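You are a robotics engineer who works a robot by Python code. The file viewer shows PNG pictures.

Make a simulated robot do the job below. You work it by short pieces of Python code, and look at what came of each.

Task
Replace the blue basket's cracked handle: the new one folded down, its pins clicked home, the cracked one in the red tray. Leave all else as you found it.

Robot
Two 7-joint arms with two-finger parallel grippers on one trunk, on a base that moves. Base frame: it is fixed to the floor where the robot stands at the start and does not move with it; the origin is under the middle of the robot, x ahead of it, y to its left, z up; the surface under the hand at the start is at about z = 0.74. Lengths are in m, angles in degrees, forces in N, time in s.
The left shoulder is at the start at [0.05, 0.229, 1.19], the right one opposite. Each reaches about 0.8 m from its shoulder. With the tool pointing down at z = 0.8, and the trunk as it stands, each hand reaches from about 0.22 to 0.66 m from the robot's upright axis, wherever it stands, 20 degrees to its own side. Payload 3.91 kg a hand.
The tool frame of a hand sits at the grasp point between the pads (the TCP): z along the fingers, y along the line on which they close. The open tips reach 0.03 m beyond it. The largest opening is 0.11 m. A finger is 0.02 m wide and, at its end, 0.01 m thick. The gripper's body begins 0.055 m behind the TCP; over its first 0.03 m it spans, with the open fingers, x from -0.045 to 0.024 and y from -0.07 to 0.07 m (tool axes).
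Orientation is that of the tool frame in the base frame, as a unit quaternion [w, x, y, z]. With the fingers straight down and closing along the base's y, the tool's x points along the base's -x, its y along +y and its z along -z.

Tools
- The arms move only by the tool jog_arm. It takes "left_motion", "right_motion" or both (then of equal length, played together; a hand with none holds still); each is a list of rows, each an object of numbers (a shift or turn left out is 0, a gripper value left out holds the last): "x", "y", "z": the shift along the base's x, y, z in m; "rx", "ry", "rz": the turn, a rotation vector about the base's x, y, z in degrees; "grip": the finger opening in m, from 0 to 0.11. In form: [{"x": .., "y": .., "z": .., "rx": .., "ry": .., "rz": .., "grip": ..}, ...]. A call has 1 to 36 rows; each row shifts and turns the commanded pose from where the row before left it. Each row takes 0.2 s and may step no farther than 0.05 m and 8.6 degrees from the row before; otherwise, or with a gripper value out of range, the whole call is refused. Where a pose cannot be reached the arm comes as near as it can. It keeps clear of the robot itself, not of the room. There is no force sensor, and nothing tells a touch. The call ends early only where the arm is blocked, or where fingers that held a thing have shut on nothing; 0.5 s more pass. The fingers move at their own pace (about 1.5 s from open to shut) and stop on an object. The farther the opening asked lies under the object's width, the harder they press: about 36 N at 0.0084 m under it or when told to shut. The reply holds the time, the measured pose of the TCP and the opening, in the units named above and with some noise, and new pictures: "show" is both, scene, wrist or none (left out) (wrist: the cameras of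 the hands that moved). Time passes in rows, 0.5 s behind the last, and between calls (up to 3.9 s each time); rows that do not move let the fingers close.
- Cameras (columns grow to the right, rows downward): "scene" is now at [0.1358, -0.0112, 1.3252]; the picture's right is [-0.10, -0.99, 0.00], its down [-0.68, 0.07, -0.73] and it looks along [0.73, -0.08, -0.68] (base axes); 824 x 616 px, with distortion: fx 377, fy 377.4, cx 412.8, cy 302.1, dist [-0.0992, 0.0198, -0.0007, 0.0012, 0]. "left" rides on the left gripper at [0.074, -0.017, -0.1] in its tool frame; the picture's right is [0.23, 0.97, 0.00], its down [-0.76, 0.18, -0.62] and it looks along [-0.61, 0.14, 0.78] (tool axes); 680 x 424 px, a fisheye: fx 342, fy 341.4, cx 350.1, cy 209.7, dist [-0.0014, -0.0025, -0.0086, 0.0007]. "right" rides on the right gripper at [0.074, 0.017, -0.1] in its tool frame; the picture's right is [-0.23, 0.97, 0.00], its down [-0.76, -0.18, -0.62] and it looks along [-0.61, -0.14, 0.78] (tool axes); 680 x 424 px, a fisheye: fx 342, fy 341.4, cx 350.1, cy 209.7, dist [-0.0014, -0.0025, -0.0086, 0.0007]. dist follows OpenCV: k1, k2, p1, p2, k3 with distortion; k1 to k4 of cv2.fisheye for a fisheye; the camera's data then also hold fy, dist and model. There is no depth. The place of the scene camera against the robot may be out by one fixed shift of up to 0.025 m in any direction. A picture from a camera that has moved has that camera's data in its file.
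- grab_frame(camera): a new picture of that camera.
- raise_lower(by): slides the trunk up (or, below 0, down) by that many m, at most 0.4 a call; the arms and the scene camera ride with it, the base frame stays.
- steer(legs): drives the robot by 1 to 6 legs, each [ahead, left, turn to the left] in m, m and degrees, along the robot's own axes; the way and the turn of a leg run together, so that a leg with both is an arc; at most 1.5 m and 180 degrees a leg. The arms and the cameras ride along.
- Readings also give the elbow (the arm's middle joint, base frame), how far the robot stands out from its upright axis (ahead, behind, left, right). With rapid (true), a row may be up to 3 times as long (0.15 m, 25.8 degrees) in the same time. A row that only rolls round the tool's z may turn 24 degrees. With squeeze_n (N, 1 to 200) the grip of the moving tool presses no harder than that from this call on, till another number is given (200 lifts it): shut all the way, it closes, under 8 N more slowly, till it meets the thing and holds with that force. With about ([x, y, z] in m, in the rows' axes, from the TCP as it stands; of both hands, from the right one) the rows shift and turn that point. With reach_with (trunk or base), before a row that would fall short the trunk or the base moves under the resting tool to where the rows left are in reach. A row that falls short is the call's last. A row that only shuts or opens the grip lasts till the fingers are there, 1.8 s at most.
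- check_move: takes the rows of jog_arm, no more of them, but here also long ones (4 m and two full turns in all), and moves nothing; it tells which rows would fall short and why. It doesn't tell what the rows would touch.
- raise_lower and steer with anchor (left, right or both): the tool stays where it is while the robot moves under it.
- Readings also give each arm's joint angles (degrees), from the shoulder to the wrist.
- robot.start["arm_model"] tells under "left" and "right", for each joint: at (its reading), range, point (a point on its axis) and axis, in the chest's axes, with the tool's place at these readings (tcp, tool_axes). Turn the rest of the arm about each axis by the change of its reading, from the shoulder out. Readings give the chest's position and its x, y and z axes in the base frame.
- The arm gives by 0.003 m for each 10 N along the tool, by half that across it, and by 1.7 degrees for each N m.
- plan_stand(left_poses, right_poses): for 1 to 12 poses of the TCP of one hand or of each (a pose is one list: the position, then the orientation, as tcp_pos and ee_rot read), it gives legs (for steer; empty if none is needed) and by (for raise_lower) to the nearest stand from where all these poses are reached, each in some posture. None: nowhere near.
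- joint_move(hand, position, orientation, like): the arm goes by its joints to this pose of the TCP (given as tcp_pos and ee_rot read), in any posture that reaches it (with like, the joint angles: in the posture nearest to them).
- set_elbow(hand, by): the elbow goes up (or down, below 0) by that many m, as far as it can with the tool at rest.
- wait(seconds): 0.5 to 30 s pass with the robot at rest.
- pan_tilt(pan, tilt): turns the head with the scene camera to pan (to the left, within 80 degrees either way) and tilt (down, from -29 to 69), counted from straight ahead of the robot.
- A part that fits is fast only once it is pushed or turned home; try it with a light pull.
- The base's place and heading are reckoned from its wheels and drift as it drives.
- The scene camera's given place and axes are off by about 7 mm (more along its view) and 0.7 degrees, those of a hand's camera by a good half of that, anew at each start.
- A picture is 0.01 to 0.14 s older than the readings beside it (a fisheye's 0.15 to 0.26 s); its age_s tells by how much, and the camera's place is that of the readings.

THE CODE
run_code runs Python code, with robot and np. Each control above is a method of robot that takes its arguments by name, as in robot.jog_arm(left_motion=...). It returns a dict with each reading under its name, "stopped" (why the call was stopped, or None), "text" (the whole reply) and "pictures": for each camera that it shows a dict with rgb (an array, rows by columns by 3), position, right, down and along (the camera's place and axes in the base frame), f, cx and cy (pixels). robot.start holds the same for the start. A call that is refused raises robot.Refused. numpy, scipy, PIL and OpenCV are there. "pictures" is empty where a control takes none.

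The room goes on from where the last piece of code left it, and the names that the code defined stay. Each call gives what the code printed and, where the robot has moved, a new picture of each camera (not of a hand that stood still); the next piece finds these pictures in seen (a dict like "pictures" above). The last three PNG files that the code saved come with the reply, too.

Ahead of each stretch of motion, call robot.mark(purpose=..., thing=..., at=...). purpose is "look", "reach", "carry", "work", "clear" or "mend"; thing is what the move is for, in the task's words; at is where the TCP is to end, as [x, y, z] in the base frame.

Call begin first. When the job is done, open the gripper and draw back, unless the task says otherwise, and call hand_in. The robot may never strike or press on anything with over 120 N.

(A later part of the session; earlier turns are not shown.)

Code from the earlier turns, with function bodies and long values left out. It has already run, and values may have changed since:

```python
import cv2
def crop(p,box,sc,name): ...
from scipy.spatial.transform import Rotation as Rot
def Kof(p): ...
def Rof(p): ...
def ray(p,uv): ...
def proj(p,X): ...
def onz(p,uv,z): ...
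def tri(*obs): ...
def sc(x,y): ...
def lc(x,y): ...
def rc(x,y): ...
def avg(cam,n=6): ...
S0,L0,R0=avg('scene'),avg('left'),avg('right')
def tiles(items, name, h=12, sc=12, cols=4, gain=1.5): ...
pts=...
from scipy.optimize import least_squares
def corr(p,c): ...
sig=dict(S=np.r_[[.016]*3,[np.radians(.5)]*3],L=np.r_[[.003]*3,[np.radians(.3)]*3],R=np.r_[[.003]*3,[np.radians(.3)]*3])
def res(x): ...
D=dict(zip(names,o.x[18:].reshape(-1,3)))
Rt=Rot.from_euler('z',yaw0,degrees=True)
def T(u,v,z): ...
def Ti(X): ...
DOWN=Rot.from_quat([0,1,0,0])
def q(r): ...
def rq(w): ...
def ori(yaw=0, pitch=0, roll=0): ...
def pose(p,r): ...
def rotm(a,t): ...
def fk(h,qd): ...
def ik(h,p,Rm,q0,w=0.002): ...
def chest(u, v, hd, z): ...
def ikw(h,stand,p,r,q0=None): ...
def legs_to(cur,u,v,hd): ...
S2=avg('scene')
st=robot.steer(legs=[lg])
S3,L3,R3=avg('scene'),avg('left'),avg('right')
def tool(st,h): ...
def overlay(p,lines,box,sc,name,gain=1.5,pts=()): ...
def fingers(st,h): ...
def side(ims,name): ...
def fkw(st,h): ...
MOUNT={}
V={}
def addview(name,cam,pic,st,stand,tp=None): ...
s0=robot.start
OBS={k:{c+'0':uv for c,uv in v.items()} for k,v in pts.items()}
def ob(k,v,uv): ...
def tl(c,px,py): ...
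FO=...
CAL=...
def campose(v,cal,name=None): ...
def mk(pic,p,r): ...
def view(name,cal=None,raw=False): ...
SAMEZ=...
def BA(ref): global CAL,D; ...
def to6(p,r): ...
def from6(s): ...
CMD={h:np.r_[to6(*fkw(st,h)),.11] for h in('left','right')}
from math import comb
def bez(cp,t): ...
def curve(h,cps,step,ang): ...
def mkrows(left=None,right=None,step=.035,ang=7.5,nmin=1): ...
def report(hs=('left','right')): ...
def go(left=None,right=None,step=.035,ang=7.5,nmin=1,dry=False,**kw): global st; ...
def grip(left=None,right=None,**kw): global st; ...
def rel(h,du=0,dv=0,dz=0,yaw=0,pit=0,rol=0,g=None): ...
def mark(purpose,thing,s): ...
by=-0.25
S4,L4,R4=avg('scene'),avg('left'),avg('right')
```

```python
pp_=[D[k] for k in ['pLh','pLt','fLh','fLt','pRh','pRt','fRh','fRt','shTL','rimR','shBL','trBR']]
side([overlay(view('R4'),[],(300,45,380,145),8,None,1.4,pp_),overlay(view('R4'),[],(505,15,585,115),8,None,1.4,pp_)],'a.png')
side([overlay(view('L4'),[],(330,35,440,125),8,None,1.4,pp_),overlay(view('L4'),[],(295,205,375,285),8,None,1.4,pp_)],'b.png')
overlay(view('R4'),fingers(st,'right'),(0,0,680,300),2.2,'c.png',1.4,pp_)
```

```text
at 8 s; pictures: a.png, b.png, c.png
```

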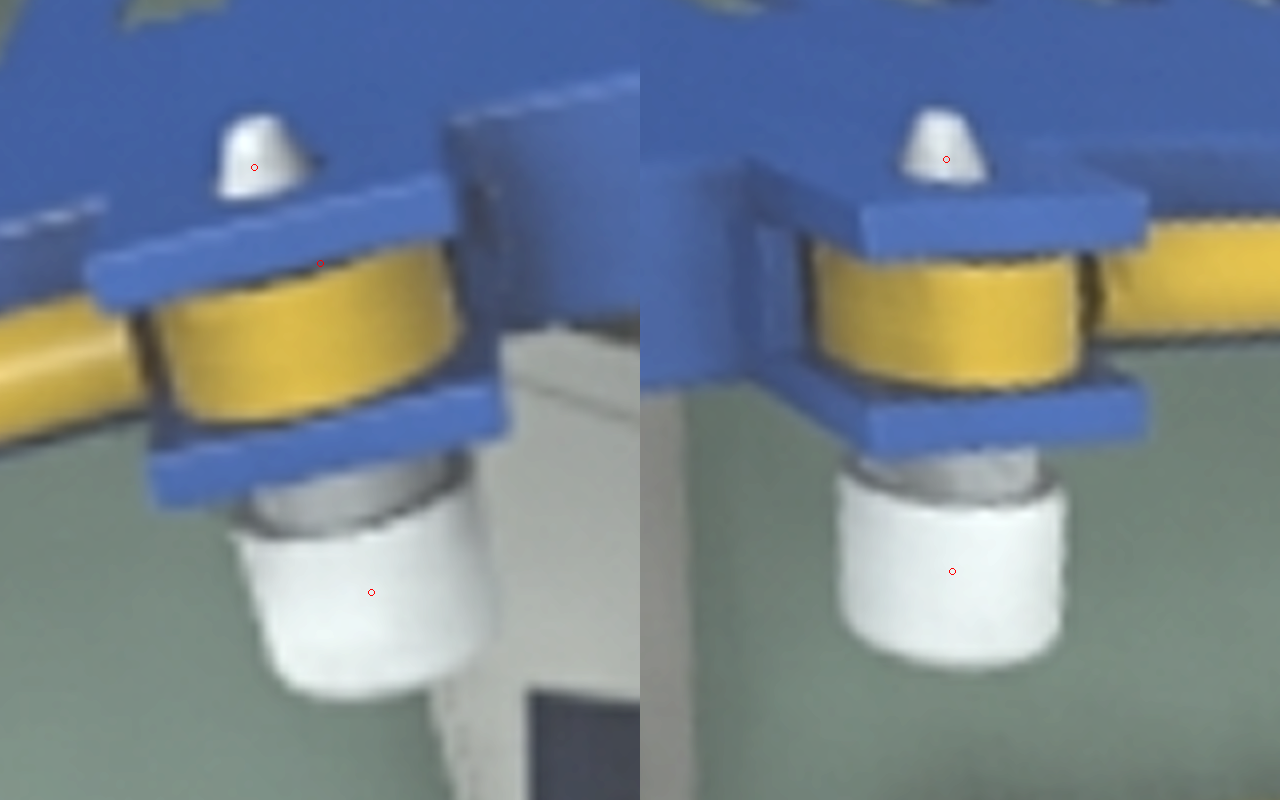

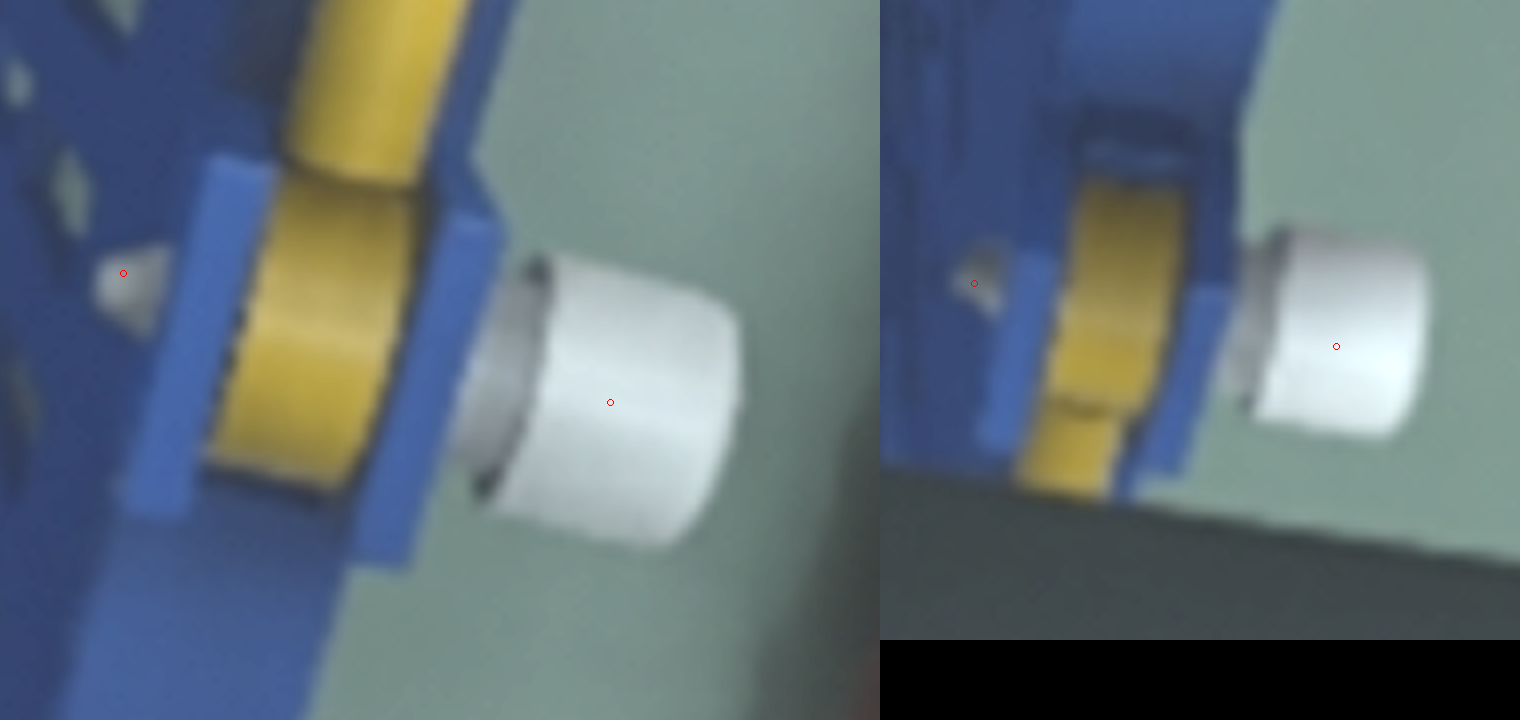

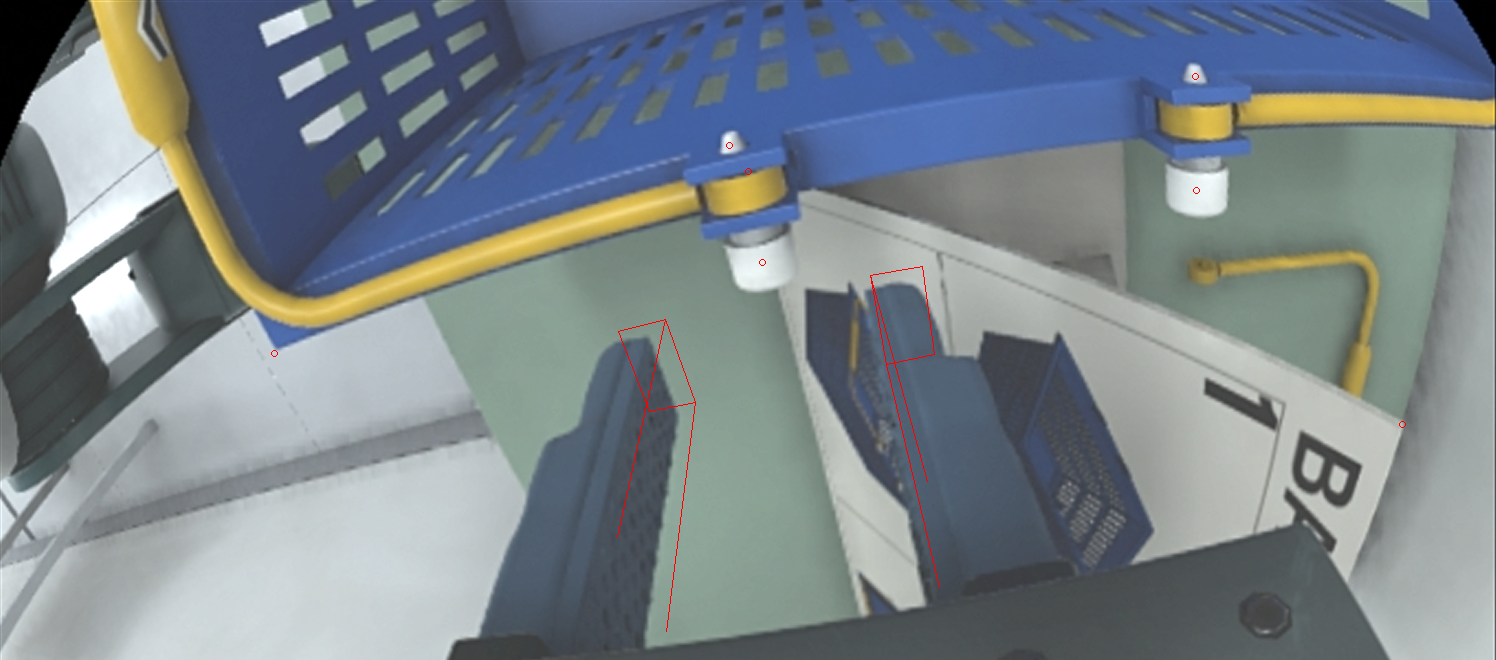

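```python
ra=lambda x,y:(300+x/8,45+y/8); rb=lambda x,y:(505+(x-640)/8,15+y/8); la=lambda x,y:(330+x/8,35+y/8); lb=lambda x,y:(295+(x-880)/8,205+y/8)
ob('pRh','R4',ra(367,577));ob('pRt','R4',ra(260,155));ob('fRh','R4',rb(951,558));ob('fRt','R4',rb(943,148))
ob('pLh','L4',la(610,402));ob('pLt','L4',la(128,289));ob('fLh','L4',lb(1337,331));ob('fLt','L4',lb(978,280))
ob('shTL','R4',(1402/2.2,422/2.2));ob('rimR','R4',(277/2.2,348/2.2))
FO+=[('R4','right',1,-1,(650/2.2,337/2.2)),('R4','right',-1,-1,(679/2.2,416/2.2)),('R4','right',1,1,(870/2.2,288/2.2)),('L4','left',1,1,(414.3,149)),('L4','left',-1,1,(401,184))]
BA(1)
LUG={'R4':{('n','R'):[ra(84,258),ra(440,172),ra(100,313),ra(452,232),ra(148,455),ra(500,375),ra(160,512),ra(507,435)],('f','R'):[rb(862,205),rb(1146,190),rb(866,262),rb(1146,245),rb(868,405),rb(1145,385),rb(872,453),rb(1147,435)]},
'L4':{('n','L'):[la(212,153),la(117,508),la(277,165),la(183,522),la(448,210),la(352,563),la(505,222),la(408,570)],('f','L'):[lb(1015,250),lb(977,442),lb(1057,252),lb(1015,448),lb(1193,285),lb(1145,475),lb(1232,288),lb(1185,477)]}}
for v in LUG:
    for k,uvs in LUG[v].items(): print(v,k,np.array([Ti(onz(view(v),uv,D['pRh'][2]+.0105))[:2] for uv in uvs]).T)
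z0=D['pRh'][2]
print('head L',[Ti(onz(view('L4'),la(*a),z0)) for a in[(535,254),(478,500),(728,303),(670,550),(97,285),(160,245),(142,335)]])
print('new eye',Ti(onz(view('R4'),(1203/2.2,270/2.2),.754)),'leg',Ti(onz(view('R4'),(1330/2.2,259/2.2),.754)),'grip',Ti(onz(view('R4'),(1357/2.2,370/2.2),.754)))
```

```text
cost 29.29924511227565 136 [('R3', 'right', -1, 1, array([0.8, 1.4])), ('S3', 'right', 1, 1, array([1.1, 0.1]))]
scene [ 0.0052  0.001  -0.0043] [ 0.2024  0.0643 -0.6667]
left [-0.0008  0.003   0.0006] [-0.1371  0.1034  0.0476]
right [0.0003 0.001  0.0026] [0.2751 0.1426 0.1877]
shift [-0.0026 -0.0121  0.0022] fin [0.0096 0.0013 0.0281] [0.0001 0.0002 0.0015] {0: array([ 0.0019, -0.0004, -0.0028])}
pLh [0.7101 0.1678 0.9434] [0.0005 0.0004 0.0016]
pRh [ 0.7083 -0.1333  0.9434] [0.0004 0.0005 0.0017]
pLt [0.7101 0.1385 0.9432] [0.0005 0.0004 0.0016]
pRt [ 0.7088 -0.1042  0.9431] [0.0004 0.0004 0.0016]
rimR [ 0.5567 -0.1219  0.9324] [0.0006 0.0006 0.0016]
rimL [0.5578 0.1586 0.9324] [0.0007 0.0007 0.0017]
fRt [ 0.8186 -0.1048  0.9431] [0.0005 0.0004 0.0016]
shBL [ 0.6922 -0.1656  0.7463] [0.0018 0.001  0.0028]
shBR [ 0.6895 -0.5866  0.7463] [0.0014 0.0026 0.0028]
shTL [ 0.844  -0.1663  1.0064] [0.0007 0.0005 0.0016]
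tFR [ 0.4913 -0.6176  0.7435] [0.0018 0.0031 0.0032]
tFL [0.4985 0.6549 0.7435] [0.0021 0.0031 0.0032]
trFL [0.5684 0.6074 0.7939] [0.0018 0.0024 0.0025]
trBR [0.8069 0.2648 0.7939] [0.0015 0.0009 0.0025]
fLt [0.82   0.138  0.9431] [0.0007 0.0004 0.0016]
fLh [0.8196 0.1673 0.9431] [0.0008 0.0005 0.0017]
fRh [ 0.8184 -0.134   0.943 ] [0.0006 0.0005 0.0017]
shTR [ 0.8417 -0.5879  1.0064] [0.0012 0.0022 0.0017]
R4 ('n', 'R') [[ 0.6986  0.7195  0.6986  0.7193  0.6988  0.72    0.6985  0.7196]
 [-0.1052 -0.1052 -0.1087 -0.1089 -0.118  -0.1181 -0.1217 -0.1219]]
R4 ('f', 'R') [[ 0.8064  0.8278  0.8065  0.8278  0.8062  0.8276  0.8064  0.8278]
 [-0.1056 -0.1056 -0.1092 -0.1093 -0.1185 -0.1187 -0.1217 -0.1222]]
L4 ('n', 'L') [[0.6988 0.72   0.6986 0.72   0.6988 0.7202 0.6987 0.7199]
 [0.1406 0.1402 0.1441 0.144  0.1535 0.1538 0.1567 0.157 ]]
L4 ('f', 'L') [[0.8059 0.8272 0.8054 0.8271 0.8064 0.8278 0.806  0.8273]
 [0.1397 0.1399 0.1427 0.1429 0.1531 0.1535 0.156  0.1566]]
head L [array([0.7023, 0.1608, 0.9434]), array([0.7181, 0.1618, 0.9434]), array([0.7021, 0.1727, 0.9434]), array([0.7182, 0.1741, 0.9434]), array([0.7103, 0.1367, 0.9434]), array([0.7071, 0.1397, 0.9434]), array([0.7127, 0.1399, 0.9434])]
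new eye [ 0.9302 -0.263   0.754 ] leg [ 1.0272 -0.2674  0.754 ] grip [ 1.0709 -0.3569  0.754 ]
at 8 s; pictures: none, as the robot has not moved
```

```python
def snap(n,stand,cams=('scene','left','right'),k=5):
    for c in cams: addview(c[0].upper()+str(n),c,avg(c,k),st,stand)
def fingers(st,h):
    p,r=fkw(st,h);a,b,c=CAL['fin'];w=st[h+'_gripper_width']/2+b;ls=[]
    for s in(-1,1):
        ls.append(p+r.apply([[a,s*w,0],[a,s*w,c],[-a,s*w,c],[-a,s*w,0]]))
    return ls
print(CAL['noise']['L4'],CAL['noise']['R4'])
by=-0.3
go(left=[.7365,.1485,.9553,by,0,0,.03],right=[.7082,-.135,.9685,by-90,0,0,.028],step=.02)
snap(5,1)
pp_=[D[k] for k in ['pLh','pLt','fLh','fLt','pRh','pRt','fRh','fRt']]
overlay(view('R5'),fingers(st,'right'),(280,70,440,230),6,'a.png',1.4,pp_)
overlay(view('L5'),fingers(st,'left'),(260,70,440,250),5,'b.png',1.4,pp_)
```

```text
[ 0.0001  0.0001  0.0002  0.0001 -0.0003 -0.0001] [ 0.     -0.0004  0.0003 -0.0003  0.0002  0.0002]
t 9.5 stopped None chest [0.2589 0.0208 1.1897]
left cmd [ 0.7365  0.1485  0.9553 -0.3     0.      0.      0.03  ] 
   meas [ 0.7362  0.1482  0.9547 -0.0805  0.0056 -0.1144] fk [ 0.7363  0.1471  0.9553 -0.1415 -0.0128 -0.0095] 
   w 0.0295 [96.9, 31.2, -107.3, 94.8, -85.1, 75.9, -118.2] elbow [0.5822 0.3937 1.2149]
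right cmd [  0.7082  -0.135    0.9685 -90.3      0.       0.       0.028 ] 
   meas [  0.7063  -0.1349   0.9684 -90.2649  -0.1618  -0.0076] fk [  0.707   -0.1356   0.9687 -90.4231  -0.0597  -0.1239] 
   w 0.0269 [79.7, 40.6, -82.6, 104.4, -97.4, 92.7, -26.3] elbow [ 0.5535 -0.3938  1.1466]
at 10 s; pictures: scene, right, left, a.png, b.png
```

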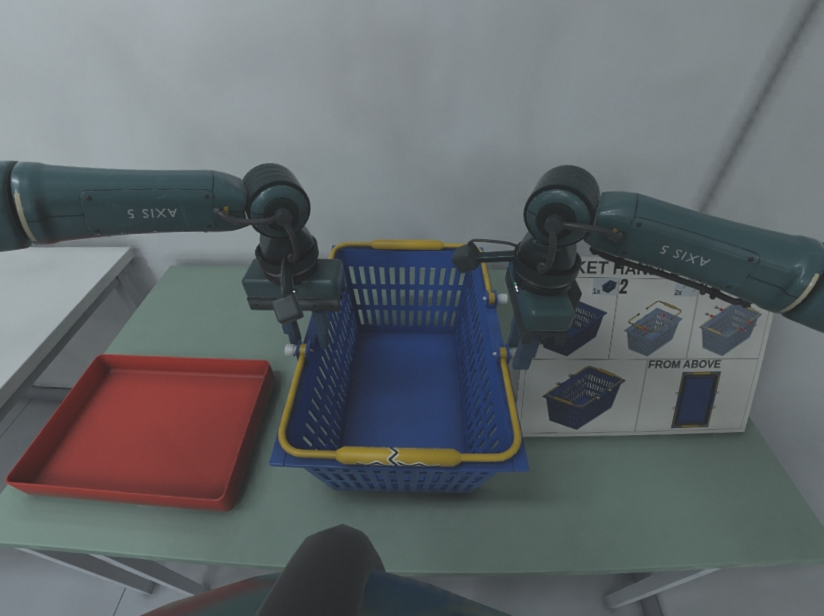

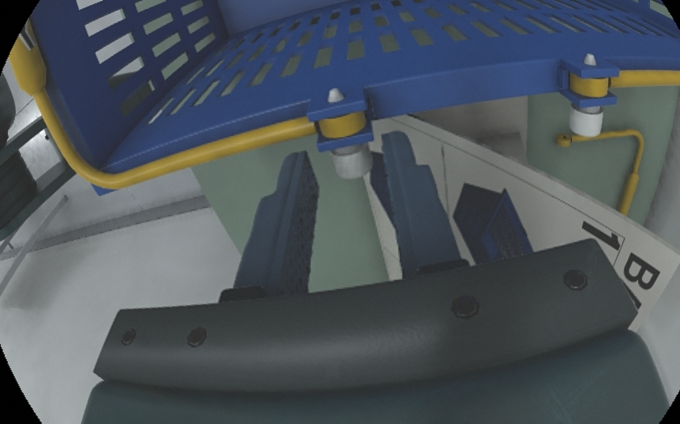

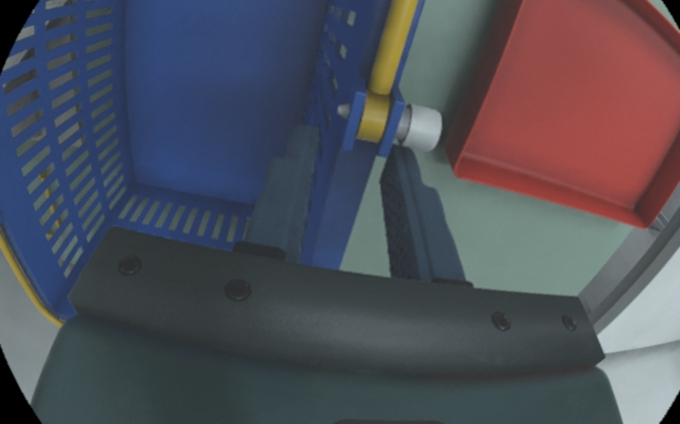

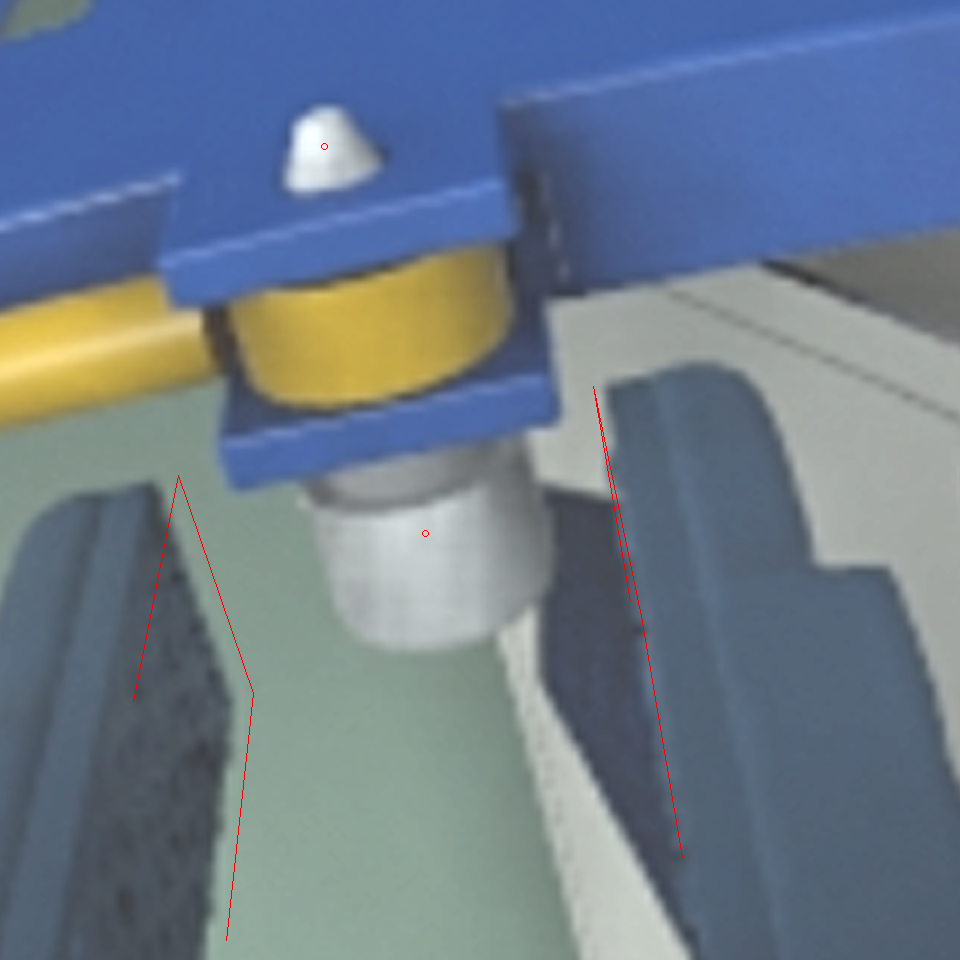

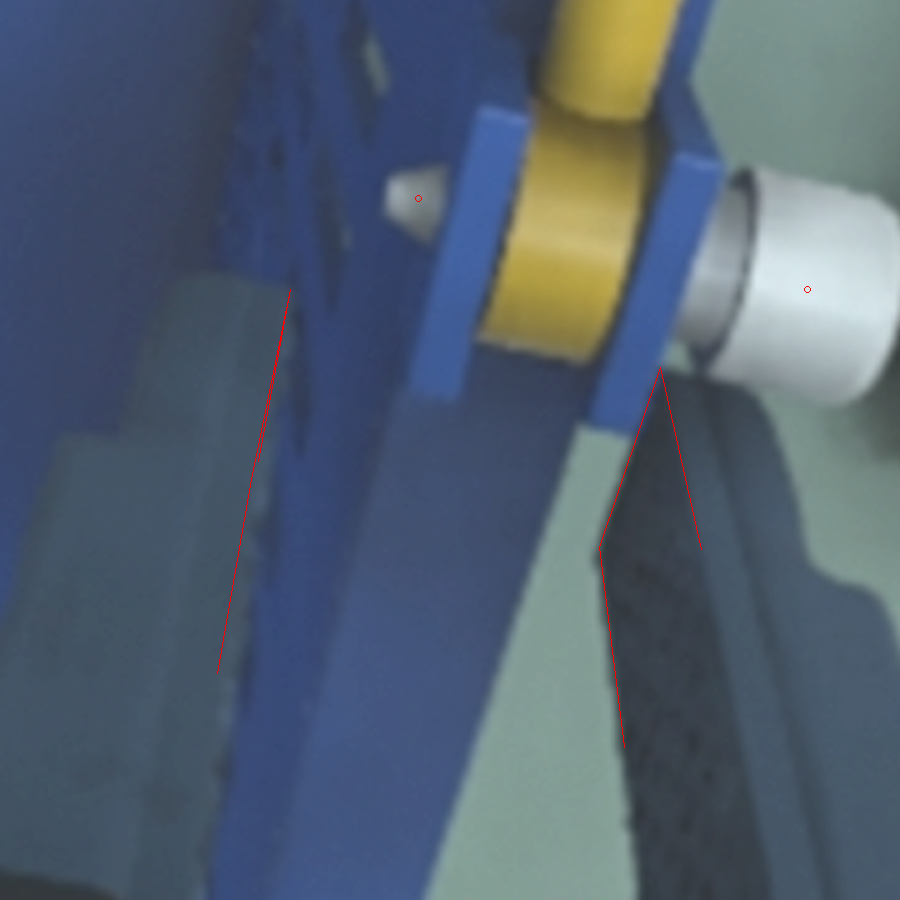

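```python
def shift(a,b,box,m=12):
    A=(a['rgb'] if isinstance(a,dict) else a).astype(np.float32);B=(b['rgb'] if isinstance(b,dict) else b).astype(np.float32)
    x0,y0,x1,y1=box;r=cv2.matchTemplate(B[y0-m:y1+m,x0-m:x1+m],A[y0:y1,x0:x1],cv2.TM_CCOEFF_NORMED);_,mx,_,(x,y)=cv2.minMaxLoc(r)
    sp=lambda a,b,c:(a-c)/(2*(a-2*b+c))
    if 0<x<2*m and 0<y<2*m: return np.array([x-m+sp(*r[y,x-1:x+2]),y-m+sp(*r[y-1:y+2,x]),mx])
    return np.array([x-m,y-m,mx])
a=avg('right');b=avg('left')
print(shift(V['R5']['pic'],a,(300,80,380,150)),shift(V['L5']['pic'],b,(335,85,440,140)),a['position']-V['R5']['pic']['position'])
```

```text
[-0.0026 -0.0013  0.9997] [-0.0169 -0.008   0.9998] [-0.  0.  0.]
at 10 s; pictures: none, as the robot has not moved
```

```python
def go(left=None,right=None,step=.035,ang=7.5,nmin=1,dry=False,then=None,first=None,hold=0,**kw):
    # first / then: finger openings set before / after the path, in the same call
    global st
    if first:
        for h,g in first.items(): CMD[h][6]=g
    rows,ends=mkrows(left,right,step,ang,nmin)
    c=robot.check_move(**rows)['text']
    if dry or 'every row is in reach' not in c:
        print('CHECK:',c,{h:len(e)-1 for h,e in ends.items()}); 
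        if not dry: raise RuntimeError('not moved')
        return ends
    for h in ends:
        k=h+'_motion'
        if first: rows[k].insert(0,{'grip':float(first[h])} if h in first else {'x':0.0})
        rows[k]+=[{'x':0.0}]*hold
        if then: rows[k].append({'grip':float(then[h])} if h in then else {'x':0.0})
    st=robot.jog_arm(**rows,**kw)
    for h in ends:
        CMD[h]=ends[h][-1].copy()
        if then and h in then: CMD[h][6]=then[h]
    report(list(ends))
    if st['stopped']: print(st['text']); raise RuntimeError('stopped')
go(left=rel('left',dv=.0003,dz=-.0015),right=rel('right',du=.0006,dz=-.0017),then=dict(left=0,right=0),hold=1)
snap(6,1)
print(shift(V['S5']['pic'],V['S6']['pic'],(330,435,470,475)))
overlay(view('R6'),fingers(st,'right'),(280,70,440,230),6,'a.png',1.4,pp_)
overlay(view('L6'),fingers(st,'left'),(260,70,440,250),5,'b.png',1.4,pp_)
```

```text
t 10.5 stopped None chest [0.259  0.0208 1.1897]
left cmd [ 0.7365  0.1488  0.9538 -0.3     0.      0.      0.    ] 
   meas [ 0.7362  0.1495  0.9533 -0.1951 -0.1199  0.109 ] fk [ 0.7364  0.148   0.954  -0.2622 -0.038   0.0202] 
   w 0.017 [96.8, 31.3, -107.4, 94.8, -85.2, 75.8, -118.4] elbow [0.5831 0.3955 1.215 ]
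right cmd [  0.7088  -0.135    0.9668 -90.3      0.       0.       0.    ] 
   meas [  0.7077  -0.1342   0.9665 -90.2648  -0.0695  -0.2465] fk [  0.7072  -0.1348   0.9661 -90.411   -0.1458  -0.1693] 
   w 0.0144 [79.5, 40.4, -82.8, 104.2, -97.6, 92.5, -26.3] elbow [ 0.5566 -0.3938  1.1475]
[-0.5221  0.7562  0.9851]
at 11 s; pictures: scene, right, left, a.png, b.png
```

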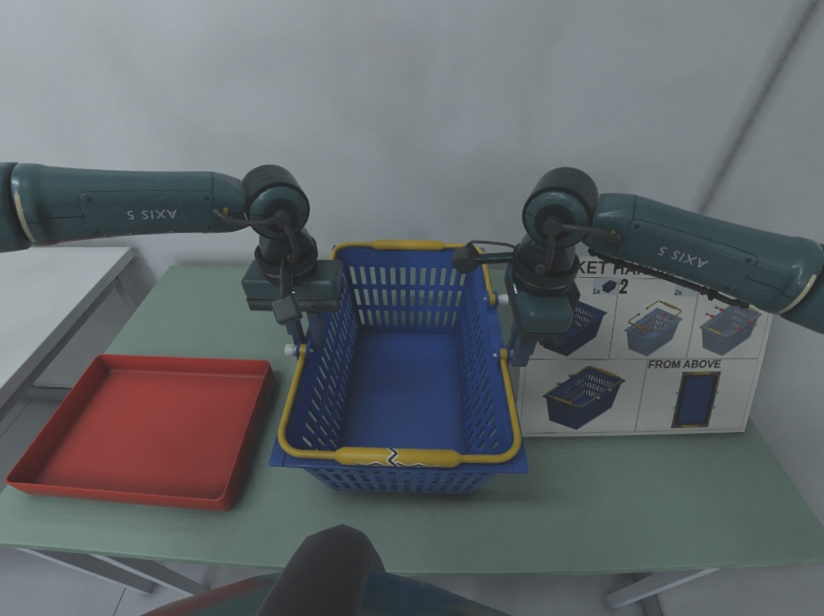

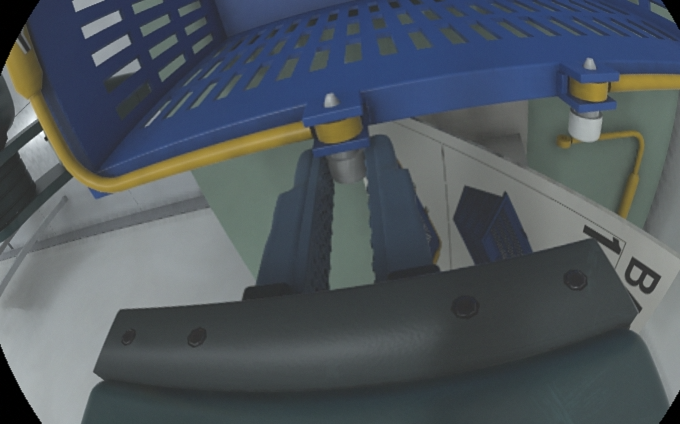

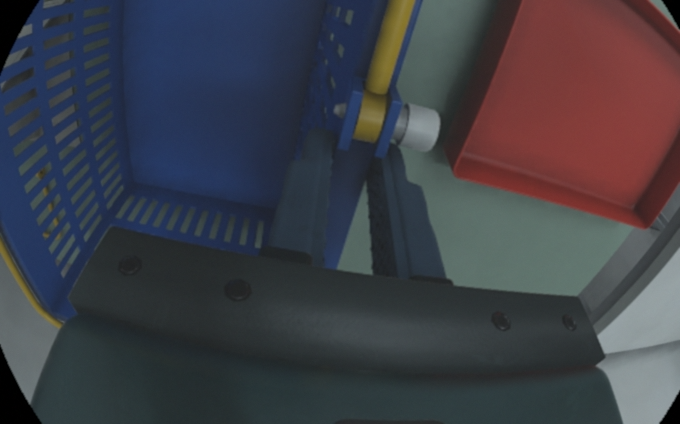

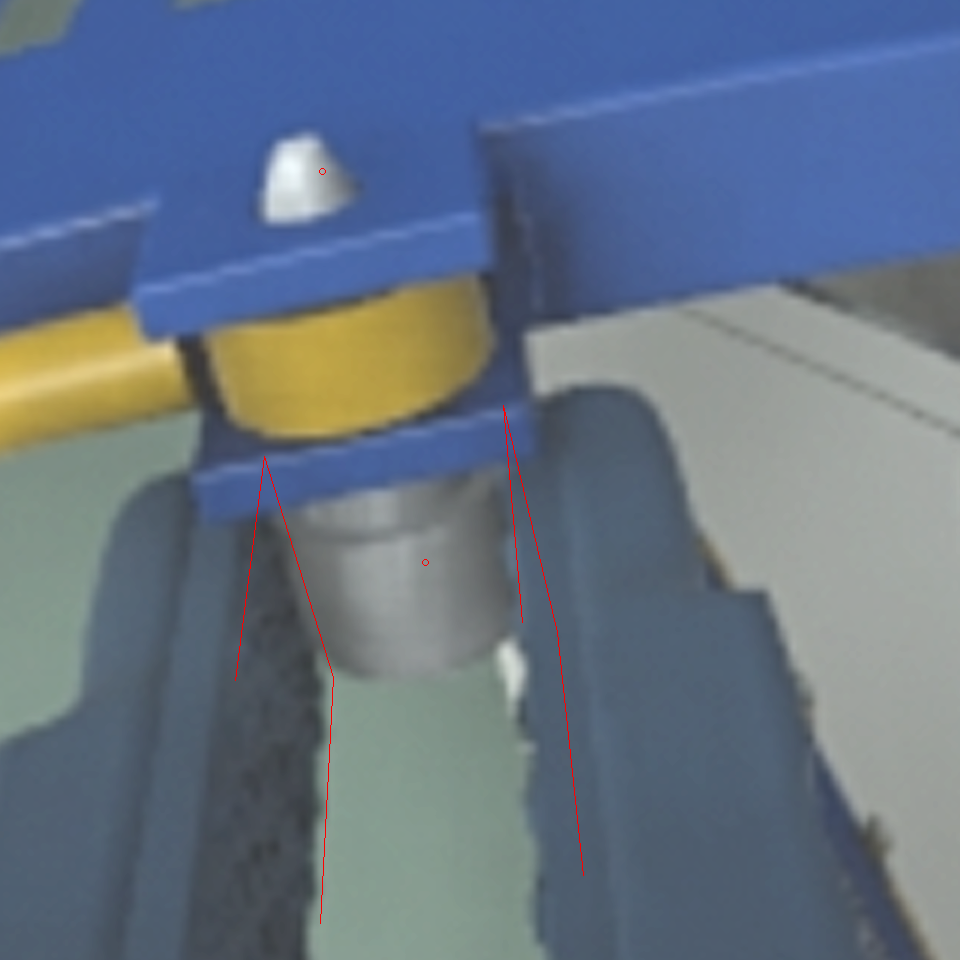

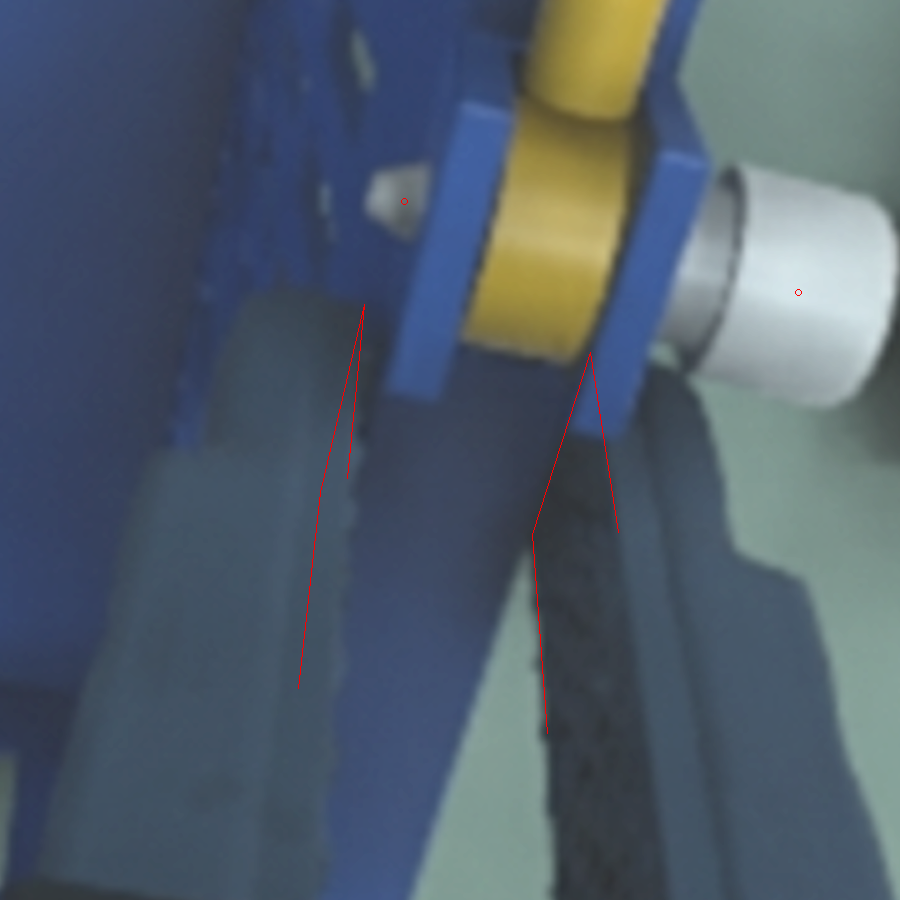

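```python
homeR=CMD['right'].copy(); holdL=CMD['left'].copy()
tg=rel('right',du=-.0003,dv=-.032)
mark('work',"the cracked handle's right pin",tg)
go(right=tg,step=.004)
snap(7,1)
print(shift(V['S5']['pic'],V['S7']['pic'],(330,435,470,475)));report(['left'])
overlay(view('R7'),[],(270,10,430,210),5,'a.png',1.4,pp_)
overlay(view('S7'),[],(470,310,590,400),8,'b.png',1.6,pp_)
```

```text
t 12.9 stopped None chest [0.2589 0.0207 1.1897]
right cmd [  0.7085  -0.167    0.9668 -90.3      0.       0.       0.    ] 
   meas [  0.7088  -0.1674   0.9673 -90.2648  -0.0771  -0.0847] fk [  0.709   -0.1675   0.9676 -90.3933  -0.0708  -0.1056] 
   w 0.0144 [79.3, 45.4, -82.2, 105.0, -97.2, 92.2, -30.5] elbow [ 0.5374 -0.4134  1.1485]
[0.9012 0.2525 0.9903]
t 12.9 stopped None chest [0.2589 0.0207 1.1897]
left cmd [ 0.7365  0.1488  0.9538 -0.3     0.      0.      0.    ] 
   meas [ 0.7369  0.1481  0.9526 -0.4229 -0.208  -0.4681] fk [ 0.7361  0.1474  0.9537 -0.4271 -0.156  -0.5175] 
   w 0.0169 [96.6, 31.5, -107.2, 94.8, -85.0, 75.5, -118.8] elbow [0.5808 0.3965 1.2154]
at 13 s; pictures: scene, right, a.png, b.png
```

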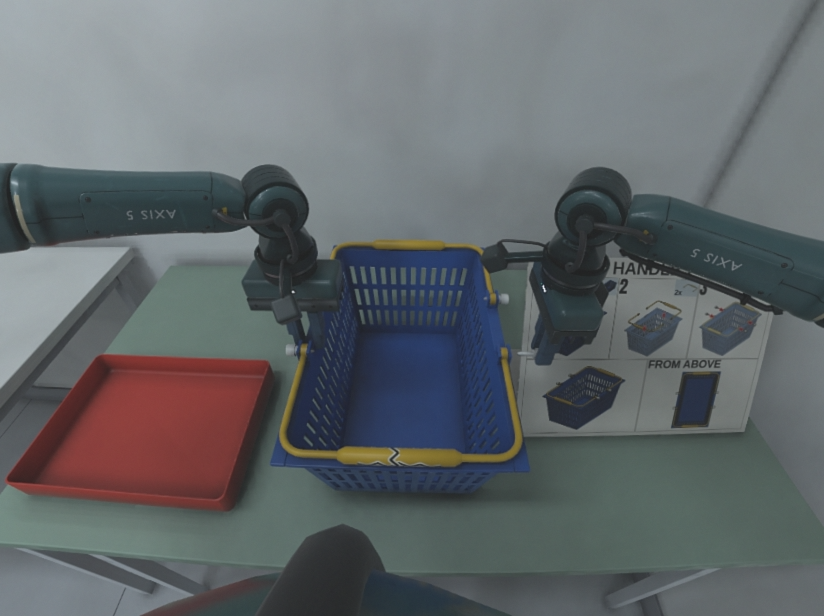

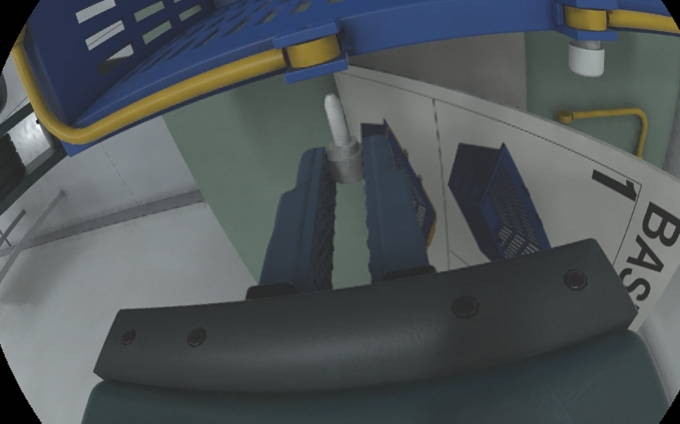

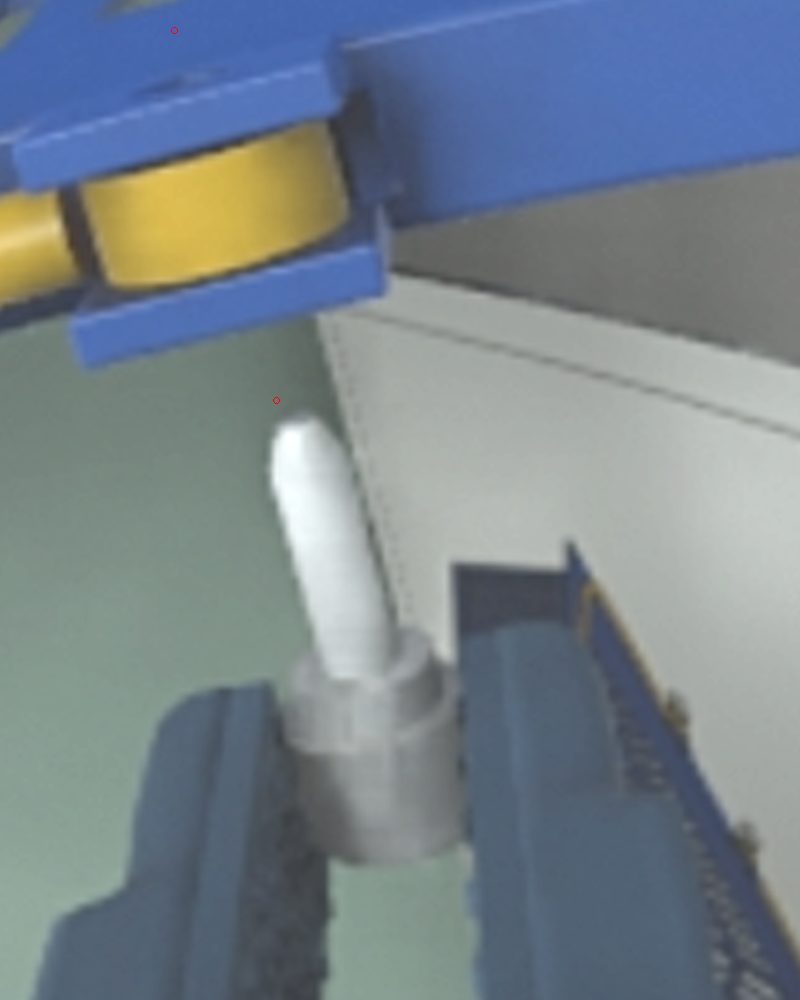

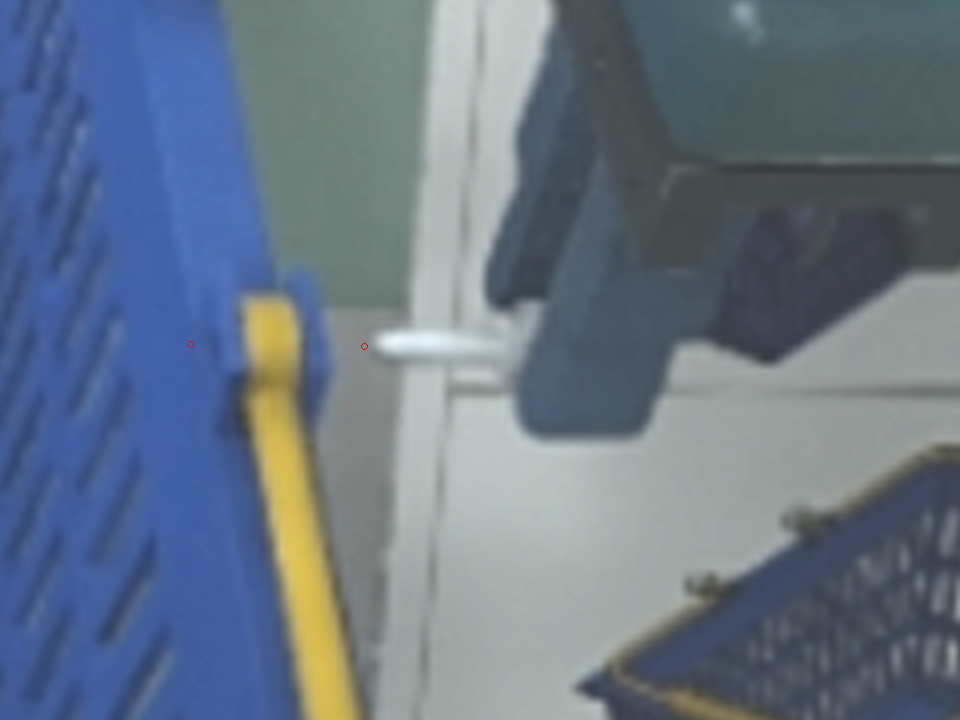

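```python
outR=CMD['right'].copy()
park=np.array([.60,-.265,.7735,-10,0,0,0])
mark('carry',"the right pin",park)
go(right=[[.63,-.26,.97,-55,0,0,0],[.60,-.265,.88,-10,0,0,0],[.60,-.265,.783,-10,0,0,0]],step=.03)
snap(8,1,('scene','right'))
overlay(view('R8'),[],(0,0,680,330),2,'a.png',1.4,[D['shBL'],D['shBR']])
```

```text
t 16.2 stopped None chest [0.259  0.0201 1.19  ]
right cmd [  0.6    -0.265   0.783 -10.      0.      0.      0.   ] 
   meas [ 0.6007 -0.2647  0.7806 -9.9786  0.2246 -0.1231] fk [  0.6008  -0.2664   0.7816 -10.0547   0.1899  -0.0939] 
   w 0.0144 [60.3, 64.3, -98.7, 113.5, -118.5, 63.9, -112.8] elbow [ 0.4394 -0.4773  1.112 ]
at 16 s; pictures: scene, right, a.png
```

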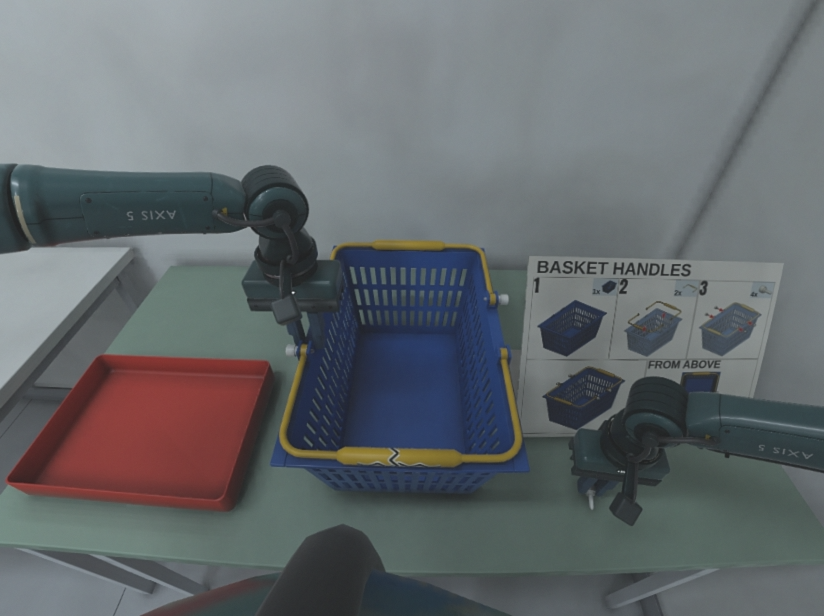

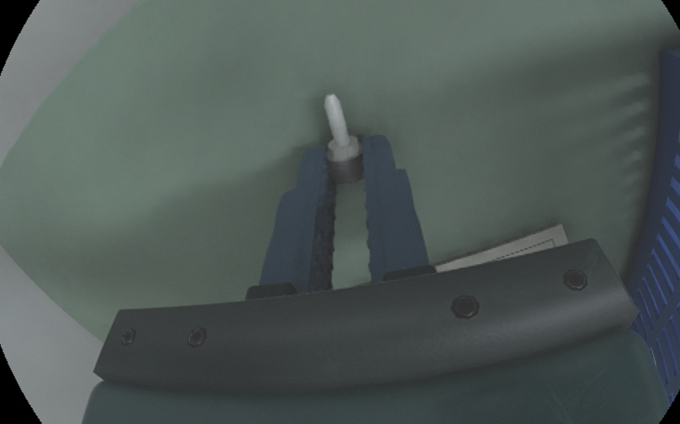

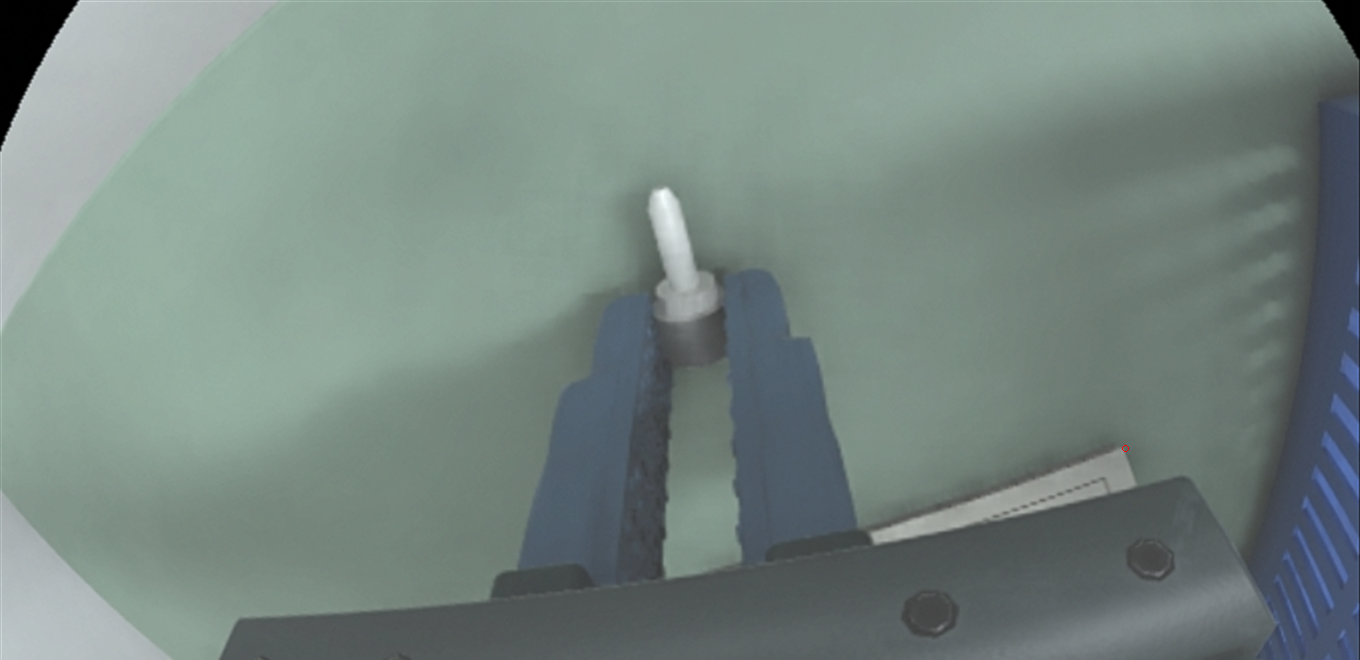

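```python
for z in [.738,.741,.744]:
    print(z,'front',Ti(onz(view('R8'),(138.5,0),z)),Ti(onz(view('R8'),(0,166.5),z)),'right',Ti(onz(view('R8'),(0,245),z)),Ti(onz(view('R8'),(86,330),z)),'corner S0',Ti(onz(view('S0'),(727.5,402),z)),'R0',Ti(onz(view('R0'),(73.5,85),z)))
X,e=tri((view('R8'),(660,50)),(view('S8'),(473,492)),(view('S0'),(447,359)));print(Ti(X),e)
X2,e=tri((view('R8'),(562,223.5)),(view('R0'),OBS['shBL']['R0']),(view('S0'),OBS['shBL']['S0']));print(Ti(X2),e)
tiles([(view(n),proj(view(n),X),n) for n in['R8','S8','S0','R0']],'a.png',gain=1.8)
```

```text
0.738 front [ 0.4925 -0.3197  0.738 ] [ 0.4928 -0.5076  0.738 ] right [ 0.5369 -0.6265  0.738 ] [ 0.678  -0.6281  0.738 ] corner S0 [ 0.494  -0.6227  0.738 ] R0 [ 0.492  -0.6234  0.738 ]
0.741 front [ 0.4934 -0.3179  0.741 ] [ 0.4937 -0.5019  0.741 ] right [ 0.5368 -0.6183  0.741 ] [ 0.675  -0.6198  0.741 ] corner S0 [ 0.4922 -0.6196  0.741 ] R0 [ 0.4918 -0.6203  0.741 ]
0.744 front [ 0.4942 -0.3162  0.744 ] [ 0.4945 -0.4961  0.744 ] right [ 0.5367 -0.61    0.744 ] [ 0.6719 -0.6116  0.744 ] corner S0 [ 0.4904 -0.6165  0.744 ] R0 [ 0.4916 -0.6172  0.744 ]
[ 0.6002 -0.0889  0.7442] [0.0011 0.0016 0.0012]
[ 0.6928 -0.1657  0.7451] [0.0001 0.     0.0001]
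at 16 s; pictures: a.png
```

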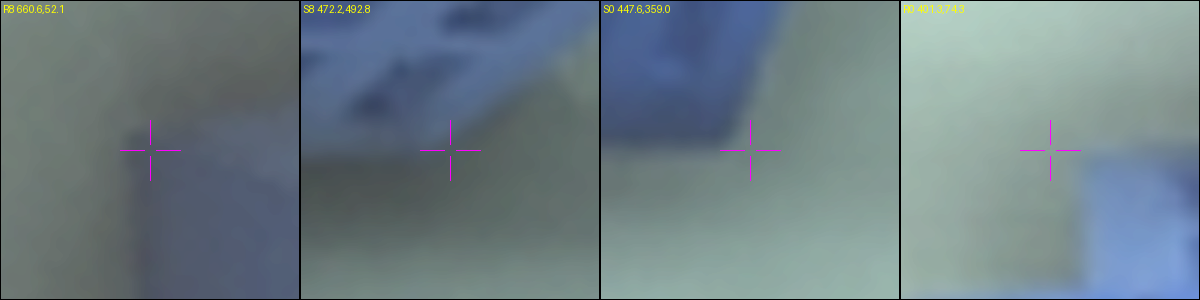

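```python
X,e=tri((view('R8'),(658.6,50.3)),(view('S0'),(445.8,358.8)),(view('R0'),(403.6,74.6)));print(Ti(X),e)
park[2]=.7725
go(right=park,step=.004,hold=1)
snap(9,1,('scene','right'))
print(shift(V['R8']['pic'],V['R9']['pic'],(320,88,360,150)))
print(proj(view('R9'),X2),np.array([562,223.5])+shift(V['R8']['pic'],V['R9']['pic'],(545,216,570,236))[:2])
```

```text
[ 0.602  -0.0857  0.7406] [0.0013 0.0012 0.0003]
t 17.5 stopped None chest [0.2586 0.0204 1.19  ]
right cmd [  0.6     -0.265    0.7725 -10.       0.       0.       0.    ] 
   meas [ 0.6012 -0.2631  0.7748 -9.9785  0.1102 -0.1188] fk [  0.6002  -0.2649   0.7744 -10.0408   0.1324  -0.1007] 
   w 0.0144 [59.5, 63.5, -98.9, 112.5, -119.1, 63.2, -112.6] elbow [ 0.4449 -0.4736  1.1103]
[-0.054   0.1117  0.9942]
[564.968  233.1411] [566.3616 233.481 ]
at 18 s; pictures: scene, right
```

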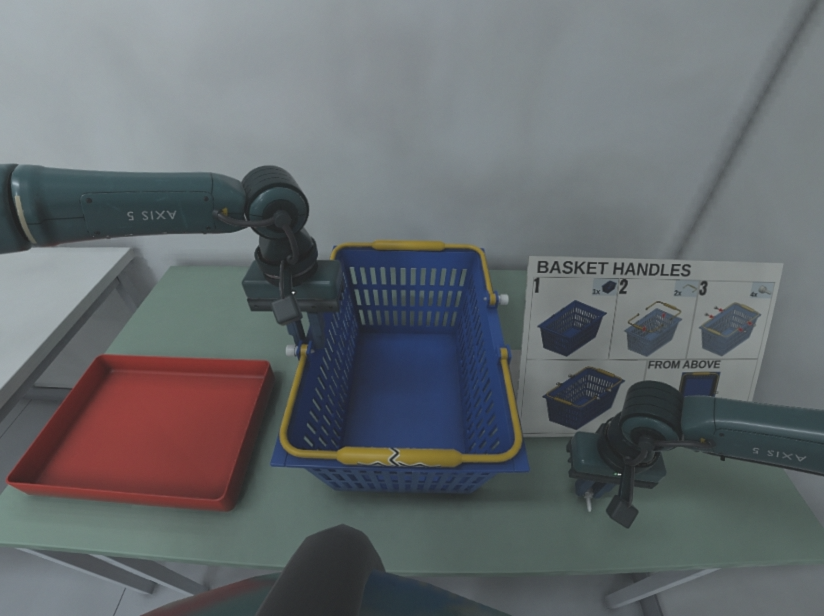

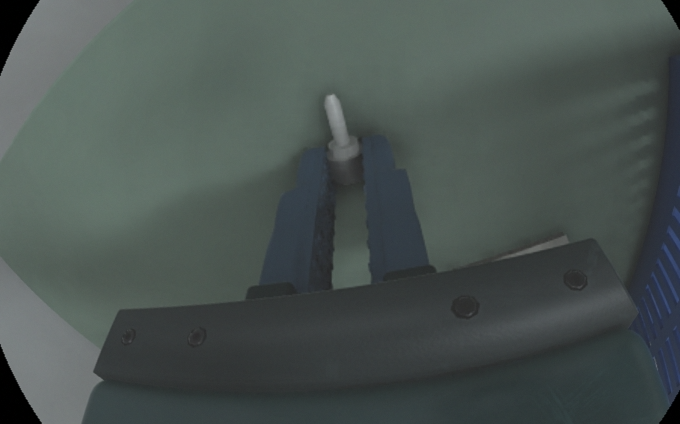

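```python
mark('clear',"the right pin",park)
st=robot.jog_arm(right_motion=[{'grip':.015},{'grip':.019},{'grip':.026}]);CMD['right'][6]=.026;report(['right'])
snap(10,1,('scene','right'))
print(shift(V['R9']['pic'],V['R10']['pic'],(320,88,352,135)))
side([overlay(view(n),[],(295,80,395,200),6,None,1.5) for n in['R9','R10']],'a.png')
```

```text
t 18.9 stopped None chest [0.2589 0.0201 1.1899]
right cmd [  0.6     -0.265    0.7725 -10.       0.       0.       0.026 ] 
   meas [  0.6     -0.2635   0.7716 -10.0918  -0.0044  -0.1145] fk [  0.6     -0.2644   0.7712 -10.0198  -0.0099  -0.0186] 
   w 0.0266 [59.2, 63.2, -99.0, 112.1, -119.2, 62.9, -112.6] elbow [ 0.4452 -0.4744  1.1053]
[-0.1994  4.8431  0.9877]
at 19 s; pictures: scene, right, a.png
```

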